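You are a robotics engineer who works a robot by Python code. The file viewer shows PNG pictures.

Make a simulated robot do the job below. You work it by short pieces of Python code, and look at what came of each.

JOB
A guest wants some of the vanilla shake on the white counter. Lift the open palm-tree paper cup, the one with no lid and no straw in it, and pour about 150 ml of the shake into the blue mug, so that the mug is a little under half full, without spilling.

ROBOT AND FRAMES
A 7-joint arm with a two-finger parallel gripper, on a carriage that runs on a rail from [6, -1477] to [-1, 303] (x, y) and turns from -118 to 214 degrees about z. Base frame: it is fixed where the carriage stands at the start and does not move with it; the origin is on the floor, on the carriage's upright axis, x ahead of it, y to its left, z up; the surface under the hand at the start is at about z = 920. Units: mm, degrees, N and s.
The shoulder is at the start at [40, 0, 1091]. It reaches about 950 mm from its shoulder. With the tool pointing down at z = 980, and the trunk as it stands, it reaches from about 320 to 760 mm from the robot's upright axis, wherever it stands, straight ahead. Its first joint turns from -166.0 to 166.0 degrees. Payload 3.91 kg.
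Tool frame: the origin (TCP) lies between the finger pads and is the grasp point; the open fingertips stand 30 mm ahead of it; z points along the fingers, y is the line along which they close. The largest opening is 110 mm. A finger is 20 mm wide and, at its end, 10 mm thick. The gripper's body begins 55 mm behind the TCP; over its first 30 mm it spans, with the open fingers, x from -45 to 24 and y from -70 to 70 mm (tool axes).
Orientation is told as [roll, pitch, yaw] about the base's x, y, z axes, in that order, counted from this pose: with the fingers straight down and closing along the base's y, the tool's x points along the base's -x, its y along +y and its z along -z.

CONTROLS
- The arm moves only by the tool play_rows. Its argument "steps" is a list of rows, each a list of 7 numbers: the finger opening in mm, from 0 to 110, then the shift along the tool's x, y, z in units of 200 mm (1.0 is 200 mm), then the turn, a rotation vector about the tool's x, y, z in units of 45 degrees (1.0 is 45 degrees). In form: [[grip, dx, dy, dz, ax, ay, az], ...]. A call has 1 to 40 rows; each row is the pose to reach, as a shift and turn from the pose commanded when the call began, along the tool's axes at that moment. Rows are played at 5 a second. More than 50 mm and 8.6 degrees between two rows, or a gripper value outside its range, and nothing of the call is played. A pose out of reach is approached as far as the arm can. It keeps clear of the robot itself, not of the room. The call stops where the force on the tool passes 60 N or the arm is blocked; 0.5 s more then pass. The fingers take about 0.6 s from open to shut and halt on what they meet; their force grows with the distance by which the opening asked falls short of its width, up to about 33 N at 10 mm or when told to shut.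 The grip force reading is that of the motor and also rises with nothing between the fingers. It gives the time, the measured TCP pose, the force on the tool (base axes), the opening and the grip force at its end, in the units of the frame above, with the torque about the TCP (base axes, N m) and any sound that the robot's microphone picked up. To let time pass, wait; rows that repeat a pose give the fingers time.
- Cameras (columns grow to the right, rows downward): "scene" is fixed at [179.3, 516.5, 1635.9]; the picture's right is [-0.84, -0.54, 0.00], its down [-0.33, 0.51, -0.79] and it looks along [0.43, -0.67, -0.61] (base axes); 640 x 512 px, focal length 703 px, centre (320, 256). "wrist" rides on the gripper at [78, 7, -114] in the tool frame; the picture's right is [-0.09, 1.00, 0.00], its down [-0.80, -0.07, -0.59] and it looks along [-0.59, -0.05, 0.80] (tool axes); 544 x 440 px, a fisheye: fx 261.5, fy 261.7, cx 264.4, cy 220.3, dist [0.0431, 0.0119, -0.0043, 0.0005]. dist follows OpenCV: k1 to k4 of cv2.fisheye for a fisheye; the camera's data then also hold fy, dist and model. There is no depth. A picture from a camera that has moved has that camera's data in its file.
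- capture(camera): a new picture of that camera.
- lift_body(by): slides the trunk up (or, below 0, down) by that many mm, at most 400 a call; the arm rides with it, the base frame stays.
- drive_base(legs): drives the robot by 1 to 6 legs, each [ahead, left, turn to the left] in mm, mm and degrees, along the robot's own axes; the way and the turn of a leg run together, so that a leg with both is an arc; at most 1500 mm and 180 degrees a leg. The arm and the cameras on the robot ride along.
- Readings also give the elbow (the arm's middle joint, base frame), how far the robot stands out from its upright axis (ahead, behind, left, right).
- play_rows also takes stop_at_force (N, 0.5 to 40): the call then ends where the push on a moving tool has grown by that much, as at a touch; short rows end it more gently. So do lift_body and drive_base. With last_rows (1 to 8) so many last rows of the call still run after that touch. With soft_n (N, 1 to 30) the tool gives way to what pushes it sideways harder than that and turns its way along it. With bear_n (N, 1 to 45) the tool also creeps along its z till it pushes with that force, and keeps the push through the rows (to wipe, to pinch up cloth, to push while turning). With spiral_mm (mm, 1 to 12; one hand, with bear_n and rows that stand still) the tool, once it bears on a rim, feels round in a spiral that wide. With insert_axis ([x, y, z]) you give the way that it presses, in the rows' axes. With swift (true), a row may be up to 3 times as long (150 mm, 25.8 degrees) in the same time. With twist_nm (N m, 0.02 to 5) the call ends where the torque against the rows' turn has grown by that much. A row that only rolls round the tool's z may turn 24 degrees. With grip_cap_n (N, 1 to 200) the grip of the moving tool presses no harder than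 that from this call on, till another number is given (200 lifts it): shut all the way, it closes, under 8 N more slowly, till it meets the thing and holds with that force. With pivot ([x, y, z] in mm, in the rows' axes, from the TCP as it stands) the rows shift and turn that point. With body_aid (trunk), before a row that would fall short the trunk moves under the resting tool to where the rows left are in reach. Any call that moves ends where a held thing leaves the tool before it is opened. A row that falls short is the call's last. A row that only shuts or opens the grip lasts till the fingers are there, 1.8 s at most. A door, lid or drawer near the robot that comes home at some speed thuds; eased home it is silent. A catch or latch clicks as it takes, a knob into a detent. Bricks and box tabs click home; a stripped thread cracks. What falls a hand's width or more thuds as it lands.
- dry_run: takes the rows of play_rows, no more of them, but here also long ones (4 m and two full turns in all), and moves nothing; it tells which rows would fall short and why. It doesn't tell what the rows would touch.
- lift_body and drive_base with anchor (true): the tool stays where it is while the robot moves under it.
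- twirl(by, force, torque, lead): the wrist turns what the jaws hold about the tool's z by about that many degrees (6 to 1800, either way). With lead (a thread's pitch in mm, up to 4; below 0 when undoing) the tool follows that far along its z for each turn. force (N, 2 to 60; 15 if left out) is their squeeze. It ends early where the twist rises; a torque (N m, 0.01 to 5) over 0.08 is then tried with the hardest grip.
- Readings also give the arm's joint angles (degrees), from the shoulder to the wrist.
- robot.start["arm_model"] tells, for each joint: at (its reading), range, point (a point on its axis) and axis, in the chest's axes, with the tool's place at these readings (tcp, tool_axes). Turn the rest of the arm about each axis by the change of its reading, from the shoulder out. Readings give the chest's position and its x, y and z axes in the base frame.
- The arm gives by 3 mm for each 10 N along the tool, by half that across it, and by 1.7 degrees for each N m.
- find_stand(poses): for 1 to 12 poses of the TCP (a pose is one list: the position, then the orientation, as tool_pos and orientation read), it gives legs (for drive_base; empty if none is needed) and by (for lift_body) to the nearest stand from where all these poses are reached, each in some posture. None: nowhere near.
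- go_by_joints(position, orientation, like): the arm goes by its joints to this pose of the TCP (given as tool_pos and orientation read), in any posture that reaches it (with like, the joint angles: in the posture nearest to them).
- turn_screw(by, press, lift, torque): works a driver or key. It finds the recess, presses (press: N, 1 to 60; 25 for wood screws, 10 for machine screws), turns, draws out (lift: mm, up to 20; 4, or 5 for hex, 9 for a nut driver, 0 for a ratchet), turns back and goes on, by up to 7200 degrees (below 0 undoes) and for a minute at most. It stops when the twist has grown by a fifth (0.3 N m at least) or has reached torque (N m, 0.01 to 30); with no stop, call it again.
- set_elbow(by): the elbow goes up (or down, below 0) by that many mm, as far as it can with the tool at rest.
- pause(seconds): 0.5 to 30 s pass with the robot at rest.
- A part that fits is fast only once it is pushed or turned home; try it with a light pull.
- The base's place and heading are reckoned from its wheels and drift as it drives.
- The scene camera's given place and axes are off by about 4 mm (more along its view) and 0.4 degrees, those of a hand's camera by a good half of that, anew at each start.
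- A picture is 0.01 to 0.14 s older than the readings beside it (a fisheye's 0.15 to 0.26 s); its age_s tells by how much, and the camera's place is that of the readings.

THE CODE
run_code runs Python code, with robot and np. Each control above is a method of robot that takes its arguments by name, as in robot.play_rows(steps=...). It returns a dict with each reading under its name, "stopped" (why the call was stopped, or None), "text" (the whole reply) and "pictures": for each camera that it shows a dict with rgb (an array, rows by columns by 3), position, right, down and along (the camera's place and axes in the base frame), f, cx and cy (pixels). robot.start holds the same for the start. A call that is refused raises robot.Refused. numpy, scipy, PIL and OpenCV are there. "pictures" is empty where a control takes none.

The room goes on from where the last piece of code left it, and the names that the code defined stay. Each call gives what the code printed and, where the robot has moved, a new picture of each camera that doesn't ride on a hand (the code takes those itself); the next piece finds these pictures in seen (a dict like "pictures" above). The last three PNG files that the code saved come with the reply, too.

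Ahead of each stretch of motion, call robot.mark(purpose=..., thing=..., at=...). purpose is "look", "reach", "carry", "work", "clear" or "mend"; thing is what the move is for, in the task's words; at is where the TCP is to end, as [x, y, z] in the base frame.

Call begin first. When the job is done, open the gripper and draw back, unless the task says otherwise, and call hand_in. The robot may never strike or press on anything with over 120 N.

Request:
begin()

```text
The code runs in /workdir/runs/start0.
time: 0.0
tool_pos: [434.0, -100.3, 1275.7]
orientation: [0.0, 0.1, 0.0]
contact_force: [0.0, -0.1, 0.1]
moment: [0.02, -0.04, -0.02]
opening: 110.1
grasp_force: 0.2
joint angles: [20.2, 1.1, 6.2, 93.4, -0.1, 85.5, -14.0]
elbow: [85.0, -14.4, 1469.5]
trunk travel left (down, up): [-536.0, 54.0]
robot x, y, heading: [-0.1, -2.4, -0.0]
stands out: [482.0, 209.0, 513.0, 1687.0]
chest position: [-0.2, 0.6, 1091.6]
chest axes: [[1.0, 0.0, 0.0], [0.0, 1.0, 0.0], [0.0, 0.0, 1.0]]
at 0 s; pictures: scene
```

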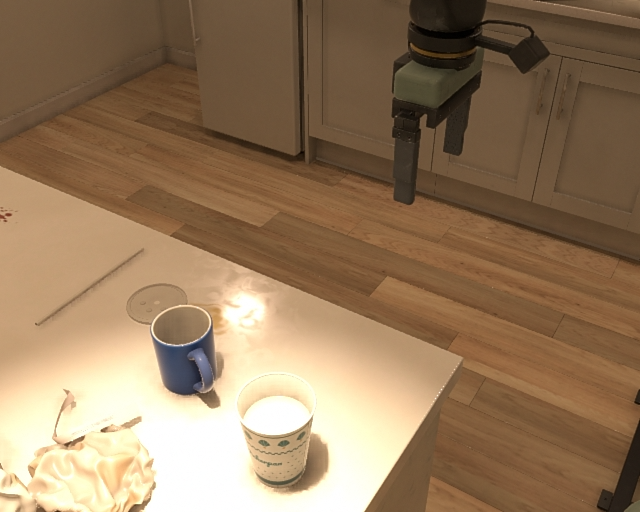

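```python
from PIL import Image
import cv2
print(robot.start.keys())
print(robot.start['arm_model'])
s=robot.capture(camera='scene'); w=robot.capture(camera='wrist')
S=s['pictures']['scene']; W=w['pictures']['wrist']
for P in (S,W):
    print({k:v for k,v in P.items() if k!='rgb'})
Image.fromarray(S['rgb']).resize((1280,1024),Image.LANCZOS).save('s0.png')
Image.fromarray(W['rgb']).resize((1088,880),Image.LANCZOS).save('w0.png')
Image.fromarray(S['rgb'][280:500,130:350]).resize((1100,1100),Image.BICUBIC).save('s0z.png')
```

```text
dict_keys(['stopped', 'text', 'time', 'tool_pos', 'orientation', 'contact_force', 'moment', 'opening', 'grasp_force', 'joint angles', 'elbow', 'trunk travel left (down, up)', 'robot x, y, heading', 'stands out', 'chest position', 'chest axes', 'pictures', 'arm_model'])
{'at': [20.25, 1.11, 6.22, 93.42, -0.12, 85.48, -14.03], 'range': [[-164.0, 164.0], [-84.0, 118.0], [-147.0, 147.0], [2.0, 147.0], [-164.0, 164.0], [-115.0, 115.0], [-172.0, 172.0]], 'point': [[40.0, 0.0, -160.0], [40.0, 0.0, 0.0], [42.1, -0.8, 114.0], [83.6, -11.7, 379.2], [197.8, -40.3, 407.8], [434.6, -99.5, 388.5], [434.6, -99.5, 318.5]], 'axis': [[0.0, 0.0, -1.0], [0.3461, 0.9382, 0.0], [0.0181, -0.0067, 0.9998], [0.2425, 0.9702, 0.0021], [0.9672, -0.2416, -0.0788], [0.2423, 0.9702, -0.0001], [0.0, 0.0, -1.0]], 'slides': [False, False, False, False, False, False, False], 'tcp': [434.6, -99.5, 183.5], 'tool_axes': [[-1.0, -0.0001, 0.0], [-0.0001, 1.0, 0.0], [0.0, 0.0, -1.0]]}
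{'position': array([ 179.3,  516.5, 1635.9]), 'right': array([-0.8438, -0.5366,  0.    ]), 'down': array([-0.3261,  0.5128, -0.7942]), 'along': array([ 0.4262, -0.6701, -0.6077]), 'f': 703.4, 'cx': 320.0, 'cy': 256.0, 'age_s': 0.048}
{'position': array([ 357.8,  -93.1, 1388.1]), 'right': array([8.830e-02, 9.961e-01, 2.000e-04]), 'down': array([ 0.8003, -0.0711,  0.5954]), 'along': array([ 0.5931, -0.0524, -0.8034]), 'f': 261.5, 'cx': 264.4, 'cy': 220.3, 'fy': 261.7, 'dist': array([ 0.0431,  0.0119, -0.0043,  0.0005]), 'model': 'fisheye', 'age_s': 0.224}
at 0 s; pictures: s0.png, w0.png, s0z.png
```

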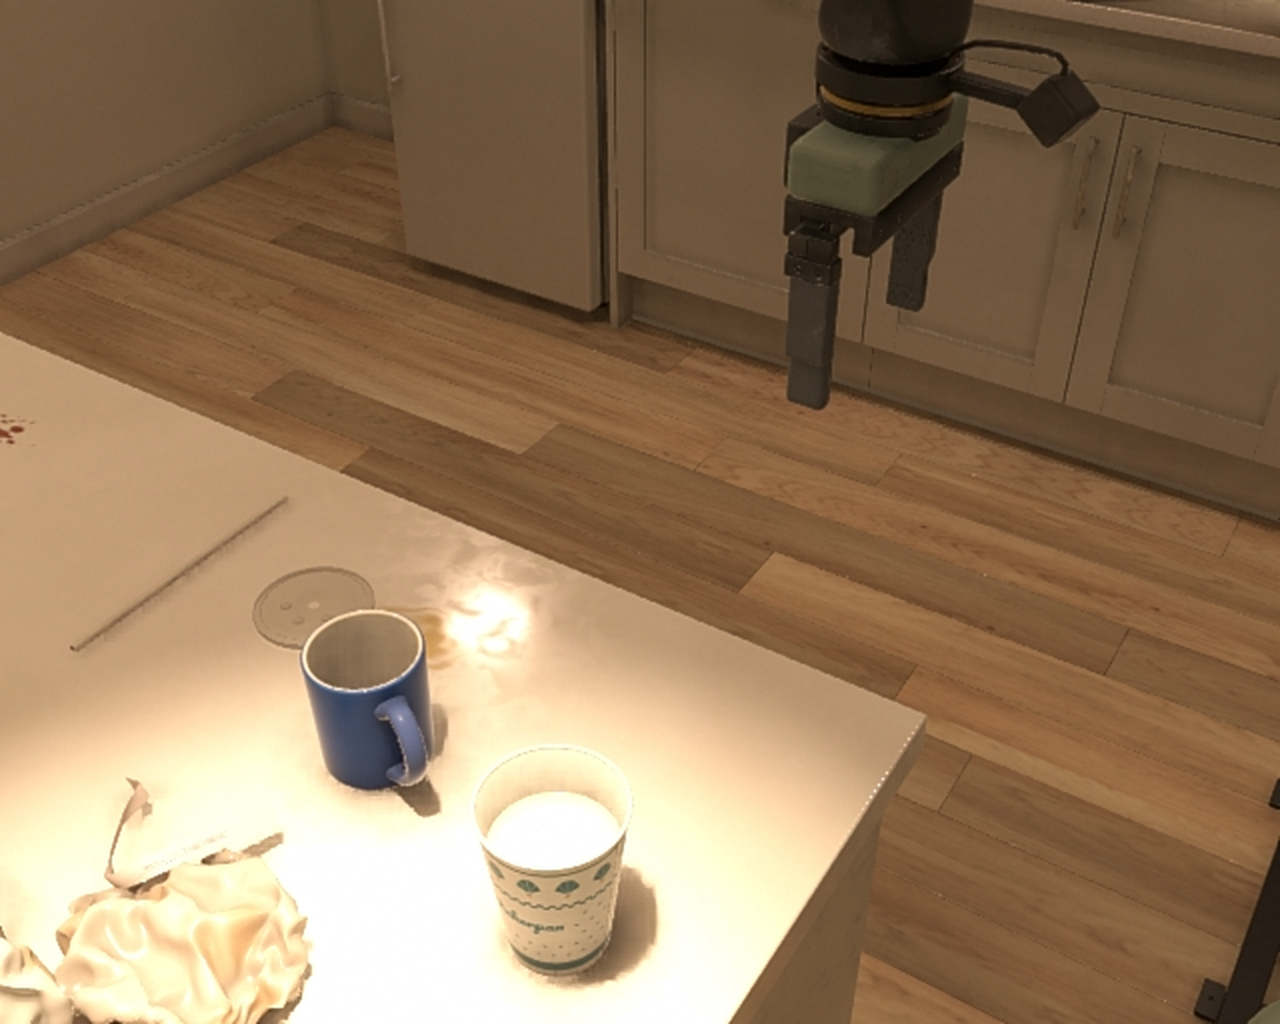

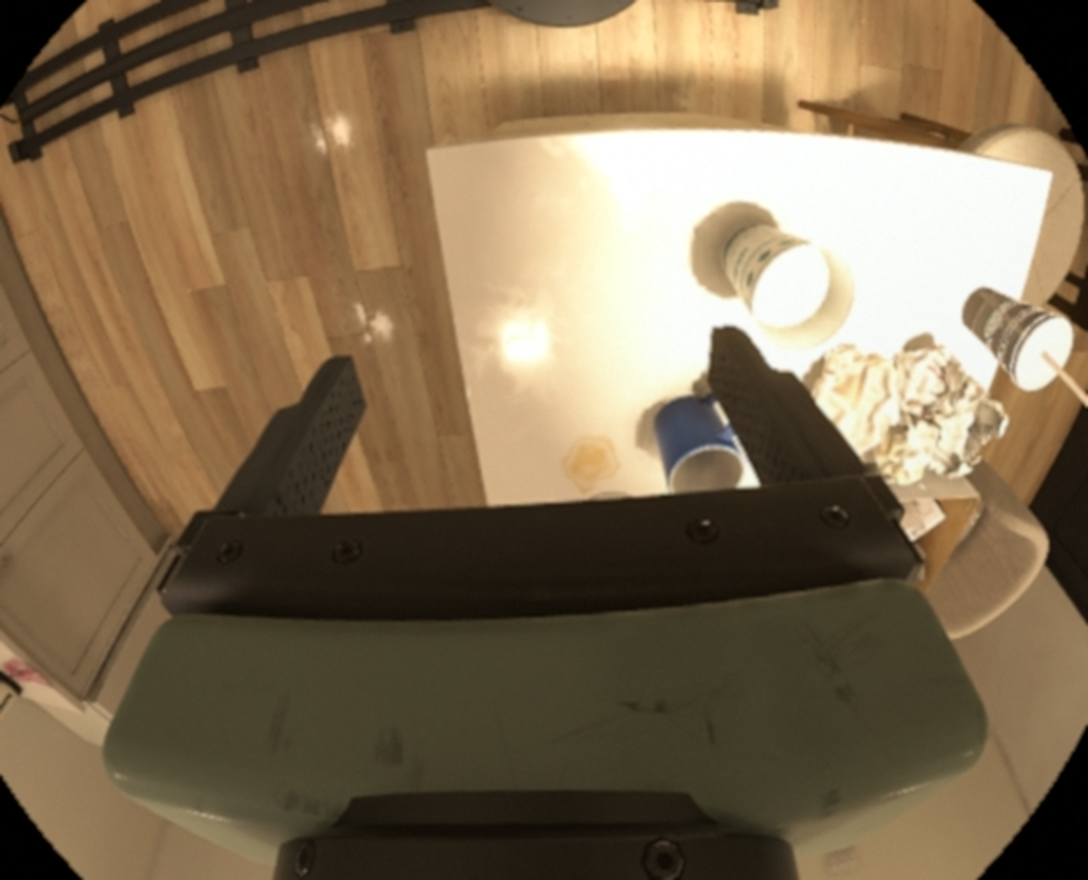

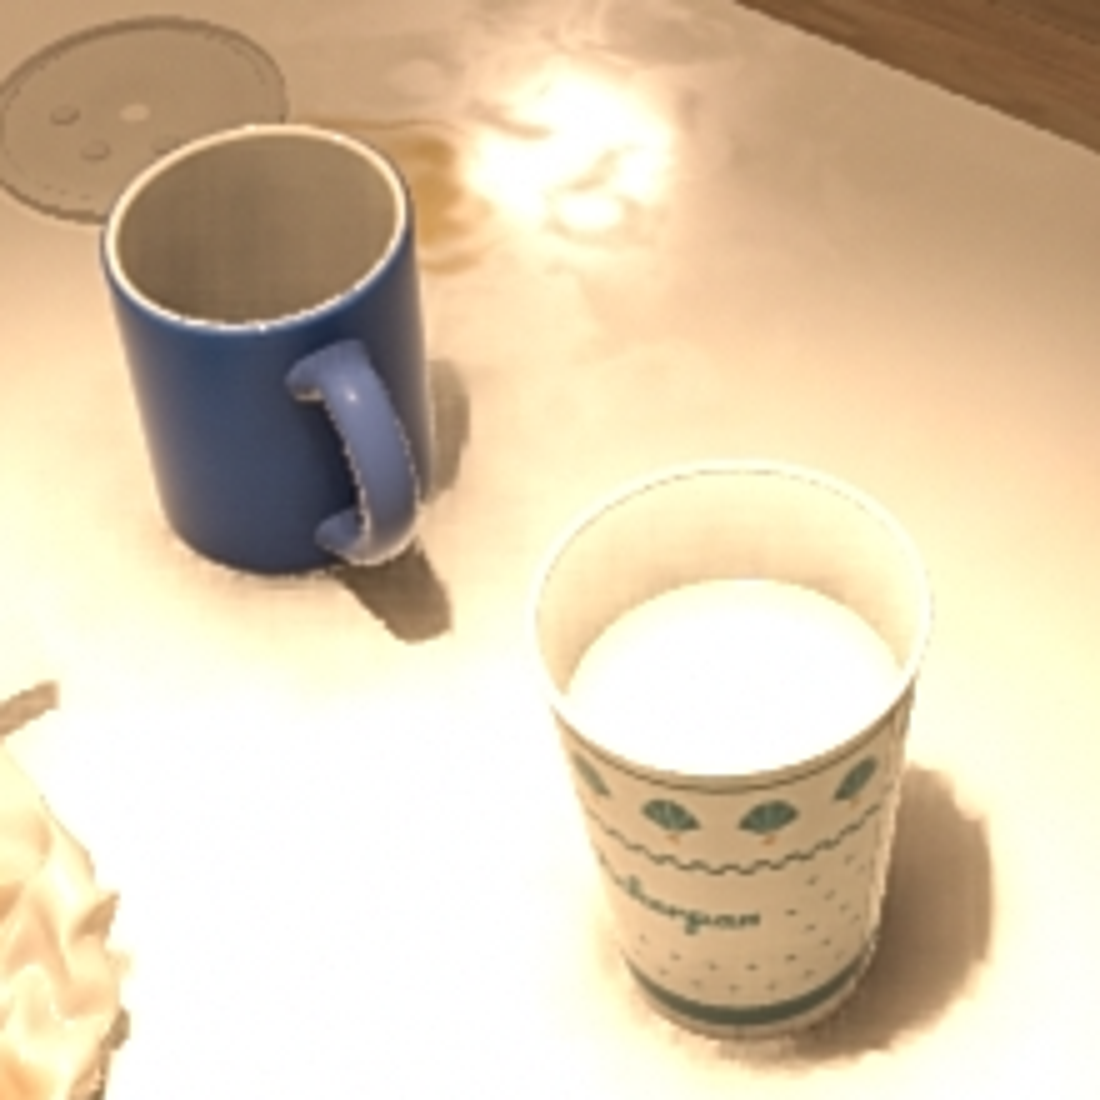

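```python
def proj(P,X):
    X=np.atleast_2d(np.array(X,float))-P['position']
    c=np.stack([X@P['right'],X@P['down'],X@P['along']],1)
    if P.get('model')=='fisheye':
        r=np.hypot(c[:,0],c[:,1]); th=np.arctan2(r,c[:,2]); k=P['dist']
        td=th*(1+k[0]*th**2+k[1]*th**4+k[2]*th**6+k[3]*th**8)
        return np.stack([P['cx']+P['f']*td*c[:,0]/r,P['cy']+P['fy']*td*c[:,1]/r],1)
    return np.stack([P['cx']+P['f']*c[:,0]/c[:,2],P['cy']+P['f']*c[:,1]/c[:,2]],1)
def ray(P,u,v):
    if P.get('model')=='fisheye':
        a=(u-P['cx'])/P['f']; b=(v-P['cy'])/P['fy']; td=np.hypot(a,b); k=P['dist']; th=td
        for i in range(30): th=td/(1+k[0]*th**2+k[1]*th**4+k[2]*th**6+k[3]*th**8)
        c=np.array([np.sin(th)*a/td,np.sin(th)*b/td,np.cos(th)])
    else:
        c=np.array([(u-P['cx'])/P['f'],(v-P['cy'])/P['f'],1.])
    d=c[0]*P['right']+c[1]*P['down']+c[2]*P['along']
    return d/np.linalg.norm(d)
def onz(P,u,v,z):
    d=ray(P,u,v); return P['position']+d*(z-P['position'][2])/d[2]
def tri(obs):
    A=np.zeros((3,3));b=np.zeros(3)
    for P,u,v in obs:
        d=ray(P,u,v);M=np.eye(3)-np.outer(d,d);A+=M;b+=M@P['position']
    X=np.linalg.solve(A,b)
    return X,[np.linalg.norm(np.cross(X-P['position'],ray(P,u,v))) for P,u,v in obs]
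def crop(P,x0,y0,x1,y1,k,name,curves=(),gamma=1):
    im=P['rgb'][y0:y1,x0:x1]
    if gamma!=1: im=(255*(im/255.)**gamma).astype(np.uint8)
    im=cv2.resize(im,None,fx=k,fy=k,interpolation=cv2.INTER_CUBIC).copy()
    for c in curves:
        p=(proj(P,c)-[x0,y0]+0.5)*k-0.5
        for q in p: cv2.circle(im,(int(round(q[0])),int(round(q[1]))),1,(255,0,0),-1)
    Image.fromarray(im).save(name)
def circ(c,r,n=72):
    t=np.linspace(0,2*np.pi,n,endpoint=False)
    return np.array(c)+np.stack([r*np.cos(t),r*np.sin(t),0*t],1)
print('corner',tri([(S,463,358),(W,213.5,75.5)]))
print('cup rim',tri([(S,130+732/5-.4,280+620/5-.4),(W,402,146)]))
print('mug rim',tri([(S,130+258/5-.4,280+228/5-.4),(W,353,237)]))
crop(W,310,80,450,260,7,'w0z.png',gamma=2.5)
crop(S,225,360,335,500,8,'s0c.png',gamma=2.5)
crop(S,135,295,235,405,10,'s0m.png')
```

```text
corner (array([ 388.25837685, -184.16611076,  916.60843386]), [np.float64(2.7002082167191874), np.float64(2.7002082167191284)])
cup rim (array([ 498.05826046,  105.298013  , 1033.78574508]), [np.float64(0.4239749238755054), np.float64(0.4239749238753253)])
mug rim (array([ 688.70160182,   50.08373488, 1013.72472684]), [np.float64(0.6312913732587835), np.float64(0.6312913732586064)])
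at 0 s; pictures: w0z.png, s0c.png, s0m.png
```

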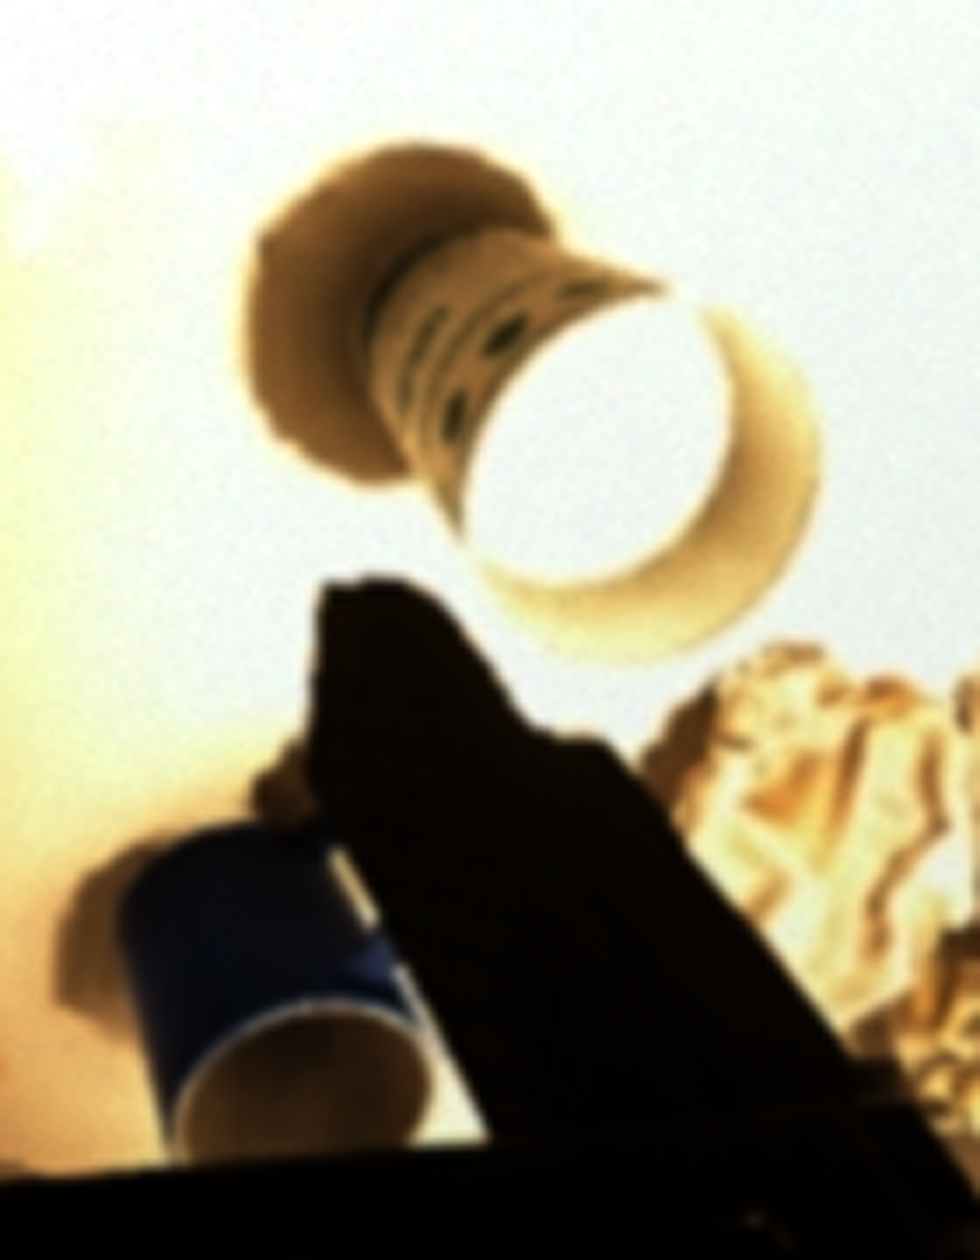

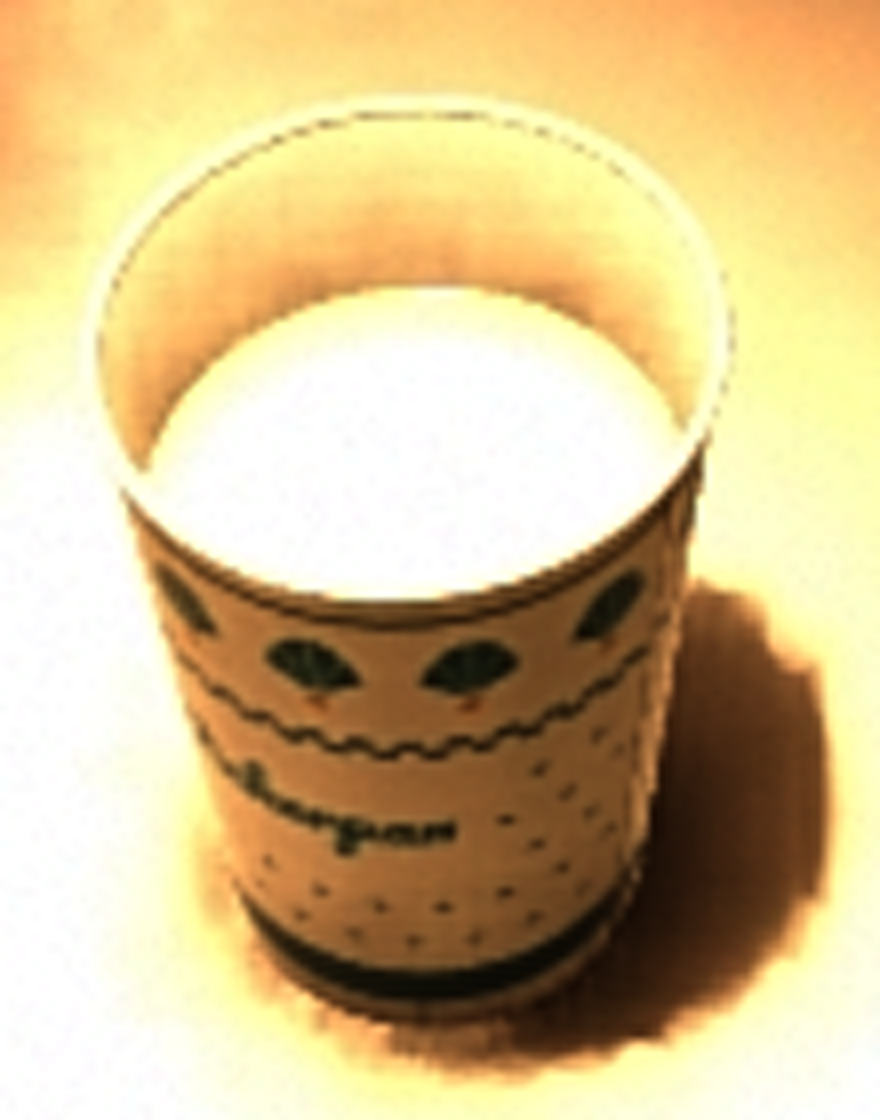

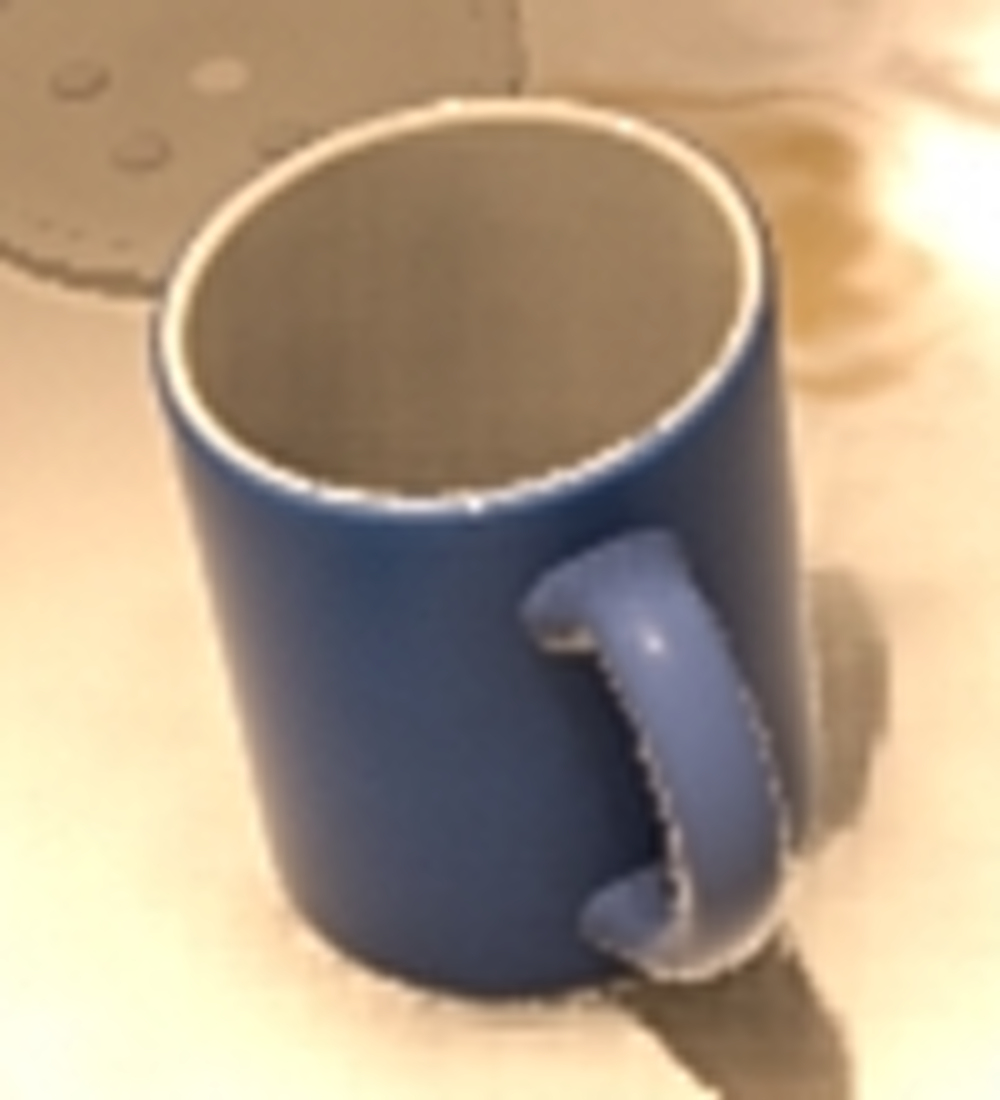

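```python
from scipy.optimize import least_squares
def pts(l,x0,y0,k): return (np.array(l,float)+0.5)/k-0.5+[x0,y0]
def cd(P,p,c,r):
    q=proj(P,circ(c,r,1440)); 
    d=np.linalg.norm(p[:,None]-q[None],axis=2); i=d.argmin(1)
    t=q[(i+1)%1440]-q[i-1]; t/=np.linalg.norm(t,axis=1)[:,None]
    e=p-q[i]
    return e[:,0]*t[:,1]-e[:,1]*t[:,0]
cupS=pts([(410,92),(250,130),(150,205),(82,340),(118,480),(220,565),(390,603),(560,565),(680,480),(735,330),(690,200),(560,115)],225,360,8)
cupW=pts([(465,500),(490,400),(560,325),(640,296)],310,80,7)
cupWin=pts([(820,460),(790,570),(700,645),(620,662),(530,630),(780,360)],310,80,7)
cupSin=pts([(420,114),(250,152),(170,205),(100,340),(600,152),(712,320)],225,360,8)
liqS=pts([(150,462),(200,385),(300,315),(430,286),(560,315),(640,372),(682,430)],225,360,8)
liqW=pts([(720,345),(735,420),(715,495),(650,560),(570,585),(510,575)],310,80,7)
baseS=pts([(270,965),(340,1010),(430,1025),(520,1010),(600,960),(635,905)],225,360,8)
mugS=pts([(500,108),(330,150),(220,235),(172,340),(220,445),(330,497),(475,503),(600,465),(700,390),(755,270),(715,175),(625,125)],135,295,10)
mugW=pts([(178,1130),(205,1070),(260,1022),(330,1003),(400,1022),(433,1080)],310,80,7)
mbS=pts([(300,920),(370,975),(480,1000),(590,988)],135,295,10)
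mbW=pts([(122,905),(150,862),(200,830)],310,80,7)
def f(x):
    cx,cy,zr,rr,zl,rb,mx,my,mz,mr,mb,zt=x
    ri=rr-2.5
    rl=rb+(ri-rb)*(zl-zt)/(zr-zt)
    return np.concatenate([cd(S,cupS,[cx,cy,zr],rr),cd(W,cupW,[cx,cy,zr],rr),cd(S,cupSin,[cx,cy,zr],ri),cd(W,cupWin,[cx,cy,zr],ri),cd(S,liqS,[cx,cy,zl],rl),cd(W,liqW,[cx,cy,zl],rl),cd(S,baseS,[cx,cy,zt],rb),cd(S,mugS,[mx,my,mz],mr),cd(W,mugW,[mx,my,mz],mr),cd(S,mbS,[mx,my,zt+2],mb),cd(W,mbW,[mx,my,zt+2],mb)])
r=least_squares(f,[498,105,1034,45,1000,30,689,50,1014,38,38,918],diff_step=1e-4)
print(r.x.round(1)); print(r.fun.round(2))
cx,cy,zr,rr,zl,rb,mx,my,mz,mr,mb,zt=r.x
rl=rb+(rr-2.5-rb)*(zl-zt)/(zr-zt)
cs=[circ([cx,cy,zr],rr),circ([cx,cy,zl],rl),circ([cx,cy,zt],rb),circ([mx,my,mz],mr),circ([mx,my,zt+2],mb)]
crop(S,130,280,350,500,5,'a.png',cs); crop(W,310,80,450,260,6,'b.png',cs)
for n,(u,v) in dict(wrapR=(155,470),wrapT=(120,430),lid=(157,303),edge1=(365,511),edge2=(463,358),paper=(140,420),handle=(211,385)).items(): print(n,onz(S,u,v,920).round(),onz(S,u,v,950).round())
for n,(u,v) in dict(cup2=(490,155),wrap=(410,180),wrap2=(460,172),corner=(525,87),edge=(350,65)).items(): print(n,onz(W,u,v,920).round(),onz(W,u,v,950).round())
```

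```text
[ 499.5  105.3 1037.    45.  1002.4   32.1  687.7   51.3 1015.8   36.8
   37.4  923.1]
[-0.2   0.07  0.74  0.57  0.01 -0.35 -0.56 -0.4  -0.77 -0.51 -0.96 -0.38
  0.17 -0.06  0.67  1.88  0.97  0.88  0.62  0.56 -0.11  0.05 -0.13 -1.81
 -1.7  -1.38 -0.74  2.32  0.74  1.07  0.7   0.11  0.26  0.25 -0.33  0.86
 -0.19 -1.23 -1.28 -1.25 -1.19  0.41  0.31  0.28 -0.18 -0.54 -0.25 -0.18
  0.34  0.83  0.16 -0.44 -0.47 -0.58 -0.46 -0.15 -0.63 -0.87 -0.42 -0.61
  0.91  0.95  1.14  1.39  0.47  0.   -0.39 -0.37 -0.2   0.1   0.53  0.85]
wrapR [622. 189. 920.] [603. 203. 950.]
wrapT [700. 169. 920.] [679. 183. 950.]
lid [829. -38. 920.] [802. -14. 950.]
edge1 [382. 102. 920.] [374. 119. 950.]
edge2 [ 385. -182.  920.] [ 376. -152.  950.]
paper [690. 143. 920.] [669. 159. 950.]
handle [652.  48. 920.] [632.  68. 950.]
cup2 [560. 421. 920.] [547. 388. 950.]
wrap [622. 204. 920.] [605. 185. 950.]
wrap2 [605. 339. 920.] [589. 311. 950.]
corner [389. 483. 920.] [387. 446. 950.]
edge [388.  51. 920.] [386.  42. 950.]
at 0 s; pictures: a.png, b.png
```

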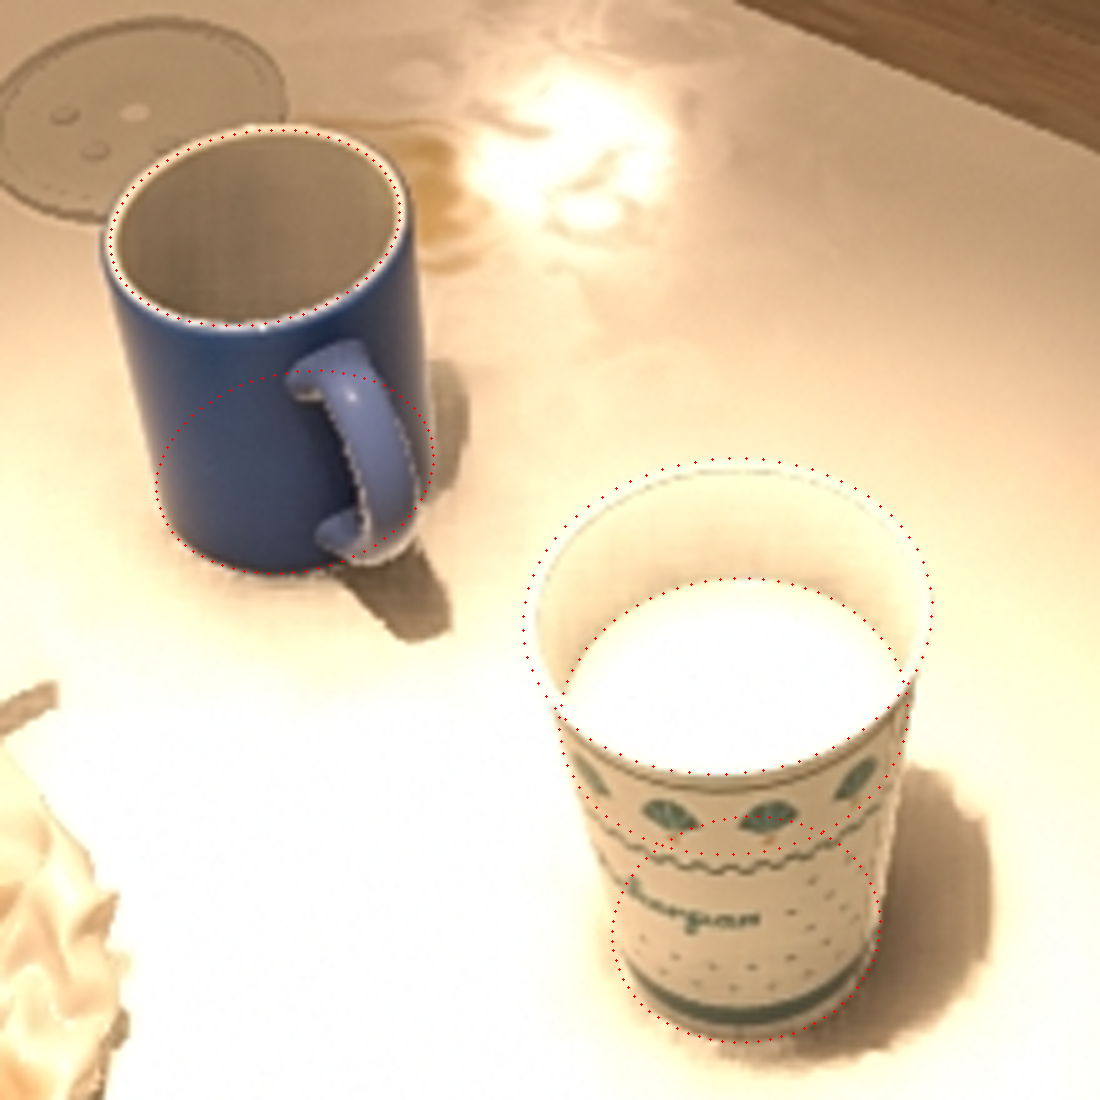

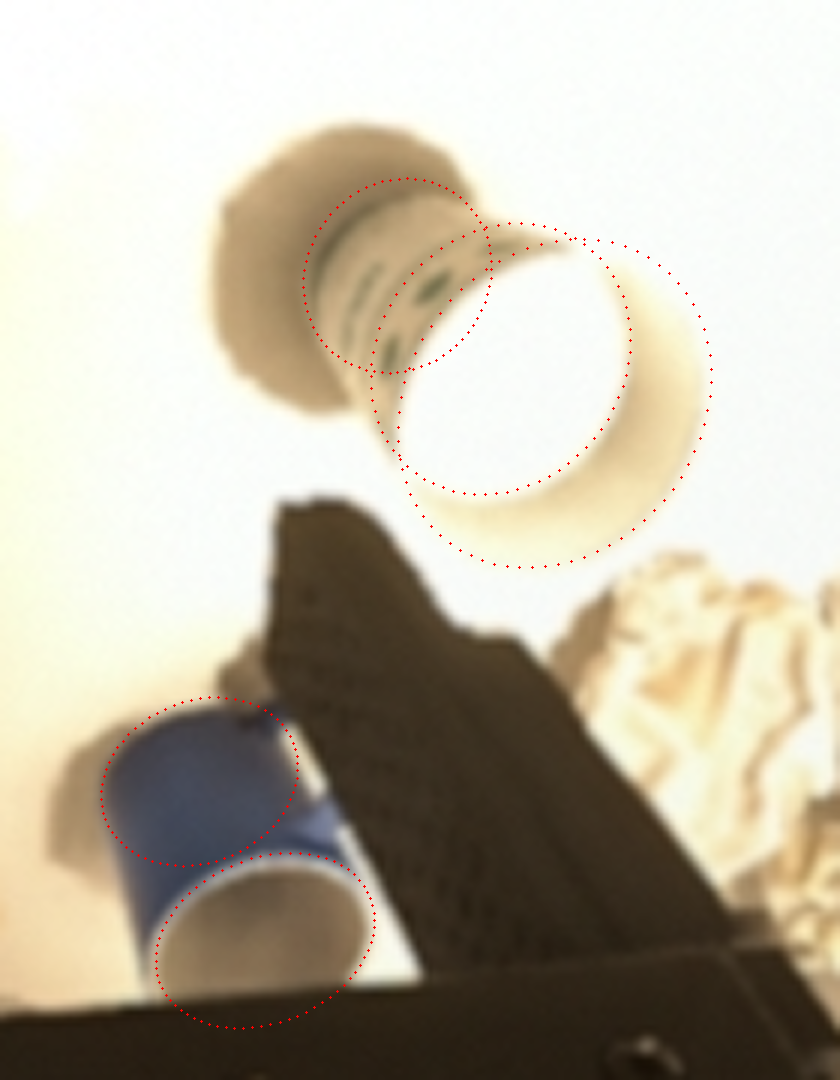

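```python
from scipy.spatial.transform import Rotation as Ro, Slerp
silS=pts([(132,530),(165,640),(198,745),(232,880),(700,500),(678,640),(660,760),(645,850)],225,360,8)
def sil(P,p,c0,r0,c1,r1):
    q=np.vstack([proj(P,circ(c0,r0,360)),proj(P,circ(c1,r1,360))])
    from scipy.spatial import ConvexHull
    e=ConvexHull(q).equations
    return (p@e[:,:2].T+e[:,2]).max(1)
def f(x):
    cx,cy,zr,rr,zl,rb,mx,my,mz,mr,mb,zt,du,dv,ri=x
    o=np.array([du,dv])
    rl=rb-.4+(ri-rb+.4)*(zl-zt)/(zr-zt)
    return np.concatenate([cd(S,cupS,[cx,cy,zr-1],rr),0.5*cd(W,cupW+o,[cx,cy,zr-1],rr),cd(S,cupSin,[cx,cy,zr-1],ri),cd(W,cupWin+o,[cx,cy,zr-1],ri),cd(S,liqS,[cx,cy,zl],rl),cd(W,liqW+o,[cx,cy,zl],rl),cd(S,baseS,[cx,cy,zt],rb),sil(S,silS,[cx,cy,zt],rb,[cx,cy,zr],ri+.4),cd(S,mugS,[mx,my,mz],mr),cd(W,mugW+o,[mx,my,mz],mr),cd(S,mbS,[mx,my,zt+2],mb),cd(W,mbW+o,[mx,my,zt+2],mb),[(zt-920)/2]])
r=least_squares(f,[498,105,1034,45,1000,30,689,50,1014,38,38,918,.5,-1,43],diff_step=1e-4)
print(r.x.round(1)); print(r.fun.round(1))
cx,cy,zr,rr,zl,rb,mx,my,mz,mr,mb,zt,du,dv,ri=r.x
H=zr-zt
def vol_tilt(th,floor=6,head=0):
    z=np.linspace(floor,H,400); R=rb-.4+(ri-rb+.4)*z/H
    t=np.radians(th); 
    # liquid where height <= lip height + head
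    a=ri-((H-z)*np.cos(t)+head)/np.sin(t); a=np.clip(a/R,-1,1)
    A=R**2*(np.arccos(a)-a*np.sqrt(1-a*a))
    return np.trapezoid(A,z)/1000
def vol_up(l,floor=6):
    z=np.linspace(floor,l,400); R=rb-.4+(ri-rb+.4)*z/H
    return np.trapezoid(np.pi*R*R,z)/1000
for fl in (1,6,9):
    V0=vol_up(zl-zt,fl); print(fl,round(V0),[(t,round(V0-vol_tilt(t,fl))) for t in (38,42,46,50,55,60,62,64,66,68,70)])
# frames and arm model
R0=np.diag([-1.,1,-1])
def Rof(o): return Ro.from_euler('xyz',o,degrees=True).as_matrix()@R0
def oof(R): return Ro.from_matrix(R@R0.T).as_euler('xyz',degrees=True)
def Rside(h,ph):
    h=np.radians(h);ph=np.radians(ph)
    z=np.array([np.cos(h)*np.cos(ph),np.sin(h)*np.cos(ph),-np.sin(ph)])
    x=np.array([np.cos(h)*np.sin(ph),np.sin(h)*np.sin(ph),np.cos(ph)])
    return np.stack([x,np.cross(z,x),z],1)
def rows(poses,p0,Rr0):
    return [[float(g)]+list(map(float,Rr0.T@(p-p0)/200))+list(map(float,Ro.from_matrix(Rr0.T@R).as_rotvec(degrees=True)/45)) for g,p,R in poses]
def steps(poses,p0,Rr0):
    L=[(0,p0,Rr0)]+list(poses)
    return max(np.linalg.norm(a[1]-b[1]) for a,b in zip(L,L[1:])),max(np.degrees(Ro.from_matrix(a[2].T@b[2]).magnitude()) for a,b in zip(L,L[1:]))
pc=np.array(robot.start['tool_pos']); Rc=Rof(robot.start['orientation'])
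Rg=Rside(50,10); pg=np.array([cx,cy,988.])
ppre=pg-Rg[:,2]*105+[0,0,15]
ss=lambda t:t*t*(3-2*t)
def bez(P,t):
    P=[np.array(p,float) for p in P]
    while len(P)>1: P=[a*(1-t)+b*t for a,b in zip(P,P[1:])]
    return P[0]
sl=Slerp([0,1],Ro.from_matrix([Rc,Rg]))
N=28
app=[(110,bez([pc,[425,-80,1120],ppre],ss(i/N)),sl(ss(i/N)).as_matrix()) for i in range(1,N+1)]
print(ppre,oof(Rg),steps(app,pc,Rc))
d=robot.dry_run(steps=rows(app+[(110,(ppre+pg)/2,Rg),(110,pg,Rg)],pc,Rc)); print(d['text'])
```

```text
[ 499.9  103.8 1035.9   45.5 1000.6   31.4  689.7   48.5 1012.3   37.3
   38.7  919.9   -1.6   -1.9   42.4]
[-0.2 -0.1  0.4  0.3 -0.1 -0.2 -0.1  0.3  0.1  0.3 -0.4 -0.2  0.1 -0.3
 -0.2  0.2  0.6  0.3 -0.1 -0.3 -0.2  0.3 -0.  -0.9 -0.3  0.1  0.3  1.2
 -0.2  0.3  0.1 -0.3  0.1  0.2 -0.3  0.1  0.  -0.3  0.1  0.2  0.  -0.2
  0.1  0.3 -0.  -0.3 -0.2  0.7  0.2 -0.5 -0.3  0.5  0.2  0.  -0.3 -0.2
  0.1  0.5 -0.2 -0.5 -0.2 -0.1  0.1  0.6  0.2 -0.4 -0.2  0.1  0.5 -0.2
 -0.4 -0.1  0.2  0.3 -0.1 -0.   0.3  0.  -0.3 -0.5 -0.1]
1 308 [(38, -17), (42, 6), (46, 30), (50, 58), (55, 97), (60, 143), (62, 161), (64, 180), (66, 198), (68, 215), (70, 231)]
6 293 [(38, -17), (42, 6), (46, 30), (50, 58), (55, 97), (60, 141), (62, 159), (64, 176), (66, 193), (68, 208), (70, 223)]
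9 283 [(38, -17), (42, 6), (46, 30), (50, 58), (55, 97), (60, 140), (62, 157), (64, 173), (66, 189), (68, 204), (70, 218)]
[ 433.43146236   24.55606775 1021.23305866] [ 2.54444375e-14  8.00000000e+01 -1.30000000e+02] (np.float64(15.201838982365949), np.float64(7.6044877290855695))
every row is in reach
at 0 s; pictures: scene
```

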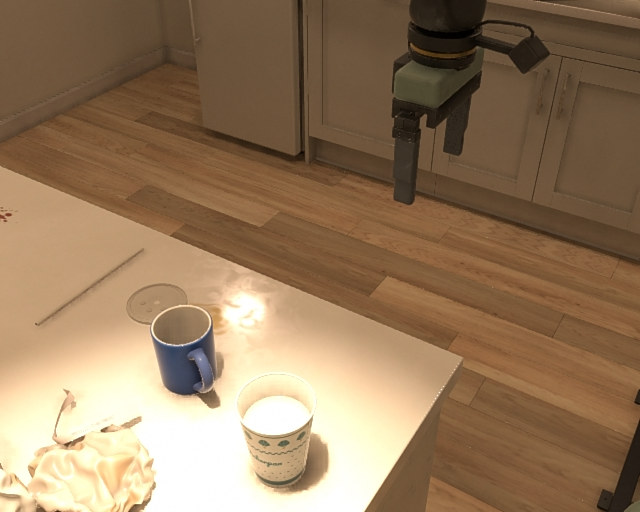

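```python
AM=robot.start['arm_model']; chest=np.array(robot.start['chest position'])
def fk(q):
    R=np.eye(3);t=np.zeros(3);P=[];A=[]
    for i in range(7):
        p=np.array(AM['point'][i]);a=np.array(AM['axis'][i]);a=a/np.linalg.norm(a)
        P.append(R@p+t+chest);A.append(R@a)
        Ri=Ro.from_rotvec(a*np.radians(q[i]-AM['at'][i])).as_matrix()
        t=t+R@(p-Ri@p);R=R@Ri
    return R@np.array(AM['tcp'])+t+chest,R@np.array(AM['tool_axes']).T,np.array(P),np.array(A)
def ik(q,p,R):
    q=np.array(q,float)
    for it in range(60):
        t,Rt,P,A=fk(q)
        e=np.r_[(p-t)/300,Ro.from_matrix(R@Rt.T).as_rotvec()]
        if np.linalg.norm(e)<1e-4:break
        J=np.vstack([np.cross(A,t-P).T/300,A.T])
        q+=np.degrees(0.6*J.T@np.linalg.solve(J@J.T+1e-4*np.eye(6),e))
    return q
HG,HP,PH=50,30,10
mug=np.array([mx,my,mz]); cup=np.array([cx,cy,zt])
def pour_pose(th,back,up,h=HP):
    a=np.array([np.cos(np.radians(h)),np.sin(np.radians(h)),0]); dl=np.array([-a[1],a[0],0])
    T=Ro.from_rotvec(-a*np.radians(th)).as_matrix()
    lip=mug-dl*back+[0,0,up]
    return lip-T@(dl*rr+[0,0,zr-pg[2]]),T@Rside(h,PH)
def body_pts():
    # cup, fingers, body in tool frame
    c=np.vstack([circ([cx,cy,z],rb+(ri+.4-rb)*(z-zt)/H,90) for z in np.linspace(zt,zr,50)]+[circ([cx,cy,zr-1.5],rr,90)])
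    c=(c-pg)@Rg
    g=np.mgrid[-10:10:5j,38:56:4j,-55:30:18j].reshape(3,-1).T
    g=g[(g[:,1]<51)|(g[:,2]<5)]
    b=np.mgrid[-45:24:12j,-75:75:24j,-130:-55:8j].reshape(3,-1).T
    cam=np.mgrid[53:103:6j,-18:32:6j,-145:-95:6j].reshape(3,-1).T
    return dict(cup=c,fing=np.vstack([g,g*[1,-1,1]]),body=b,cam=cam)
def clear(p,R):
    o={}
    for k,v in body_pts().items():
        X=v@R.T+p; dr=np.hypot(X[:,0]-mug[0],X[:,1]-mug[1])-40; dz=X[:,2]-mug[2]
        o[k]=round(float(np.where((dr<0)&(dz<0),np.maximum(dr,dz),np.hypot(np.maximum(dr,0),np.maximum(dz,0))).min()),1)
    return o
q=robot.start['joint angles']
for i,(g,p,R) in enumerate(app+[(0,pg,Rg)]):
    q=ik(q,p,R)
    if i%4==3 or i==N: print(q.round(),fk(q)[2][5].round(),fk(q)[2][3].round())
pp=[]
for th,back,up in [(0,55,75),(15,40,60),(30,24,42),(38,16,35),(45,14,30),(55,13,25),(63,12,22),(72,12,20)]:
    p,R=pour_pose(th,back,up); q=ik(q,p,R); pp.append((110,p,R))
    print(th,p.round(),q.round(),clear(p,R))
d=robot.dry_run(steps=rows(app[1::2]+[(110,pg,Rg),(110,pg+[0,0,60],Rg)]+pp,pc,Rc)); print(d['text'])
```

```text
[ 21.   3.   5.  94.   4.  86. -11.] [ 441. -116. 1463.] [  93.  -16. 1469.]
[24.  6.  3. 99. 15. 87. -2.] [ 448. -154. 1410.] [ 113.  -29. 1465.]
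[ 27.  11.   1. 107.  32.  84.   7.] [ 438. -195. 1325.] [ 135.  -47. 1458.]
[ 30.  15.  -0. 119.  52.  79.  12.] [ 402. -211. 1224.] [ 157.  -67. 1449.]
[ 32.  20.   0. 132.  73.  75.  12.] [ 354. -190. 1134.] [ 182.  -86. 1435.]
[ 32.  25.   3. 141.  93.  75.   9.] [ 317. -150. 1077.] [ 209. -101. 1418.]
[ 31.  28.   5. 145. 102.  76.   7.] [ 304. -130. 1057.] [ 224. -106. 1409.]
[ 20.  37.  12. 137. 119.  70.   2.] [ 370.  -51. 1024.] [ 284.  -81. 1374.]
0 [ 740.  -39. 1039.] [ 22.  45.   9.  98. 120.  51.  28.] {'cup': 24.9, 'fing': 17.8, 'body': 25.4, 'cam': 123.5}
15 [ 738.  -35. 1038.] [ 19.  44.   6. 100. 126.  52.  11.] {'cup': 23.8, 'fing': 5.0, 'body': 21.8, 'cam': 108.2}
30 [ 733.  -27. 1035.] [ 15.  43.   3. 102. 133.  54.  -7.] {'cup': 14.1, 'fing': -1.3, 'body': 14.0, 'cam': 90.4}
38 [ 730.  -22. 1037.] [ 13.  43.   2. 104. 136.  55. -17.] {'cup': 9.5, 'fing': -5.4, 'body': 11.3, 'cam': 83.4}
45 [ 730.  -21. 1041.] [ 11.  42.   0. 104. 138.  56. -24.] {'cup': 9.4, 'fing': -4.4, 'body': 10.1, 'cam': 79.1}
55 [ 729.  -19. 1047.] [  9.  42.  -2. 105. 141.  58. -34.] {'cup': 11.2, 'fing': -2.4, 'body': 10.7, 'cam': 74.6}
63 [ 727.  -17. 1053.] [  7.  41.  -4. 106. 143.  60. -42.] {'cup': 12.9, 'fing': 0.4, 'body': 11.4, 'cam': 71.5}
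72 [ 726.  -14. 1061.] [  5.  41.  -6. 107. 145.  61. -51.] {'cup': 16.2, 'fing': 4.1, 'body': 12.8, 'cam': 68.7}
every row is in reach
at 0 s; pictures: scene
```

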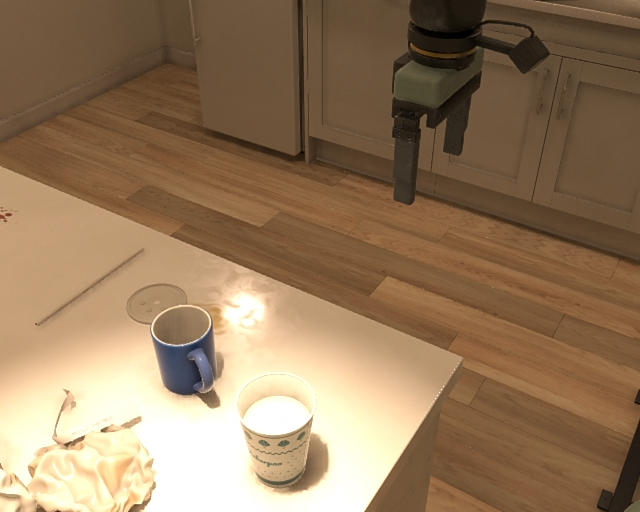

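```python
HG=54
Rg=Rside(HG,PH); pg=np.array([cx,cy,979.])
ppre=pg-Rg[:,2]*92+[0,0,12]
sl=Slerp([0,1],Ro.from_matrix([Rc,Rg]))
N=26
app=[(110,bez([pc,[432,-60,1100],ppre],ss(i/N)),sl(ss(i/N)).as_matrix()) for i in range(1,N+1)]
print(steps(app,pc,Rc))
def play(poses,**kw):
    global pc,Rc,last
    last=robot.play_rows(steps=rows(poses,pc,Rc),**kw)
    if last['stopped'] is None: pc,Rc=np.array(poses[-1][1]),np.array(poses[-1][2])
    else: pc,Rc=np.array(last['tool_pos']),Rof(last['orientation'])
    print(last['text']); print('err',(np.array(last['tool_pos'])-poses[-1][1]).round(1),Ro.from_matrix(Rof(last['orientation'])@poses[-1][2].T).as_rotvec(degrees=True).round(2))
    return last
def look(n):
    P=robot.capture(camera='wrist')['pictures']['wrist']
    Image.fromarray(P['rgb']).resize((1088,880),Image.LANCZOS).save(n+'.png'); return P
d=robot.dry_run(steps=rows(app,pc,Rc)); print(d['text'])
assert 'every row is in reach' in d['text']
robot.mark(purpose='reach',thing='open palm-tree paper cup',at=pg.tolist())
play(app)
W1=look('w1')
```

```text
(np.float64(17.543232550036283), np.float64(8.018734742587657))
every row is in reach
time: 5.5
tool_pos: [447.5, 30.9, 1006.4]
orientation: [-0.2, 80.1, -126.4]
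contact_force: [0.3, -0.1, 0.2]
moment: [0.04, 0.0, -0.03]
opening: 110.1
grasp_force: 0.0
joint angles: [30.6, 32.2, 6.5, 140.6, 99.2, 75.5, 6.8]
elbow: [241.6, -115.2, 1391.3]
joints allow a turn about the tool's z of: [160.0, -180.0]
trunk travel left (down, up): [-536.0, 54.0]
robot x, y, heading: [-0.1, -2.4, -0.0]
stands out: [518.0, 209.0, 513.0, 1687.0]
chest position: [-0.3, 0.7, 1091.6]
chest axes: [[1.0, 0.0, 0.0001], [0.0, 1.0, -0.0001], [-0.0001, 0.0001, 1.0]]
err [ 0.9  0.4 -0.6] [ 0.1  -0.03 -0.2 ]
at 6 s; pictures: scene, w1.png
```

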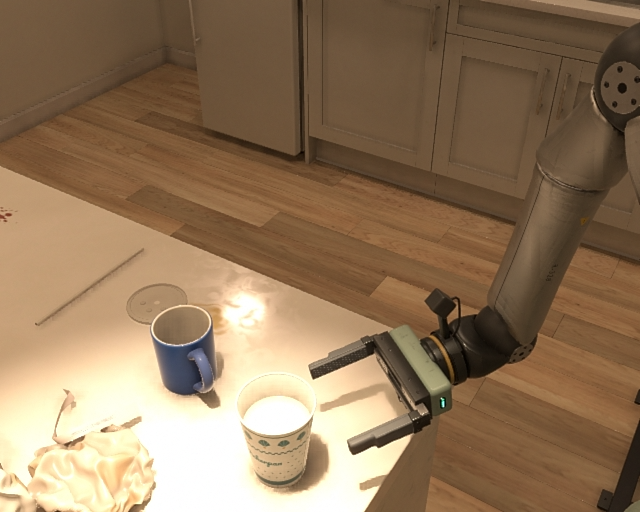

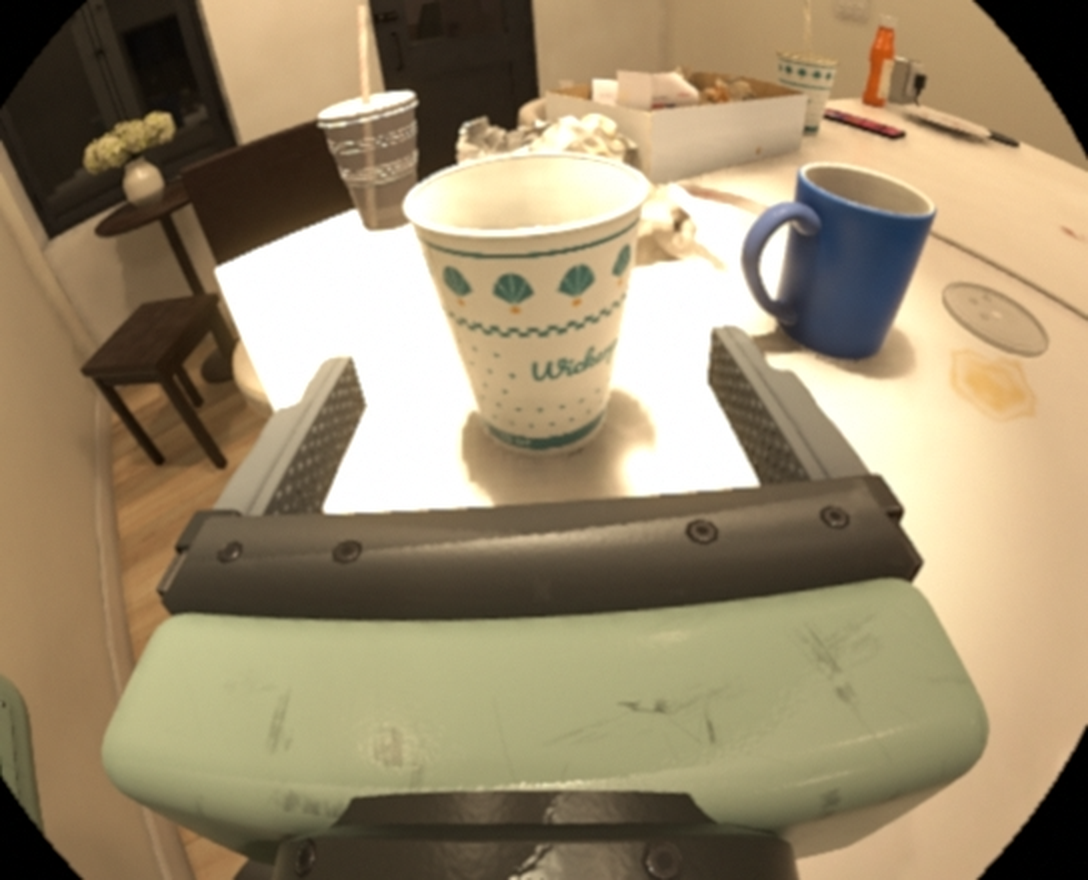

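```python
S1=seen['scene']
cs=[circ([cx,cy,zr-1],rr),circ([cx,cy,zt],rb),circ([mx,my,mz],mr),circ([mx,my,zt+2],mb)]
crop(W1,185,60,345,240,6,'a.png',cs,gamma=1.8); crop(W1,355,70,485,195,8,'b.png',cs)
Rm=Rof(last['orientation']); pm=np.array(last['tool_pos'])
tips=np.array([[x,y,30] for x in(-10,10) for y in(-65,-55,55,65)])@Rm.T+pm
crop(S1,295,320,455,470,6,'c.png',[tips]); print(proj(W1,tips)*2)
```

```text
[[345.99678589 409.5983703 ]
 [373.32623652 407.11812581]
 [704.78123594 382.89361766]
 [733.41375605 381.30747838]
 [329.59215846 357.6426771 ]
 [358.24712497 354.23343534]
 [710.30009811 326.98024527]
 [740.56977728 325.89237534]]
at 6 s; pictures: a.png, b.png, c.png
```

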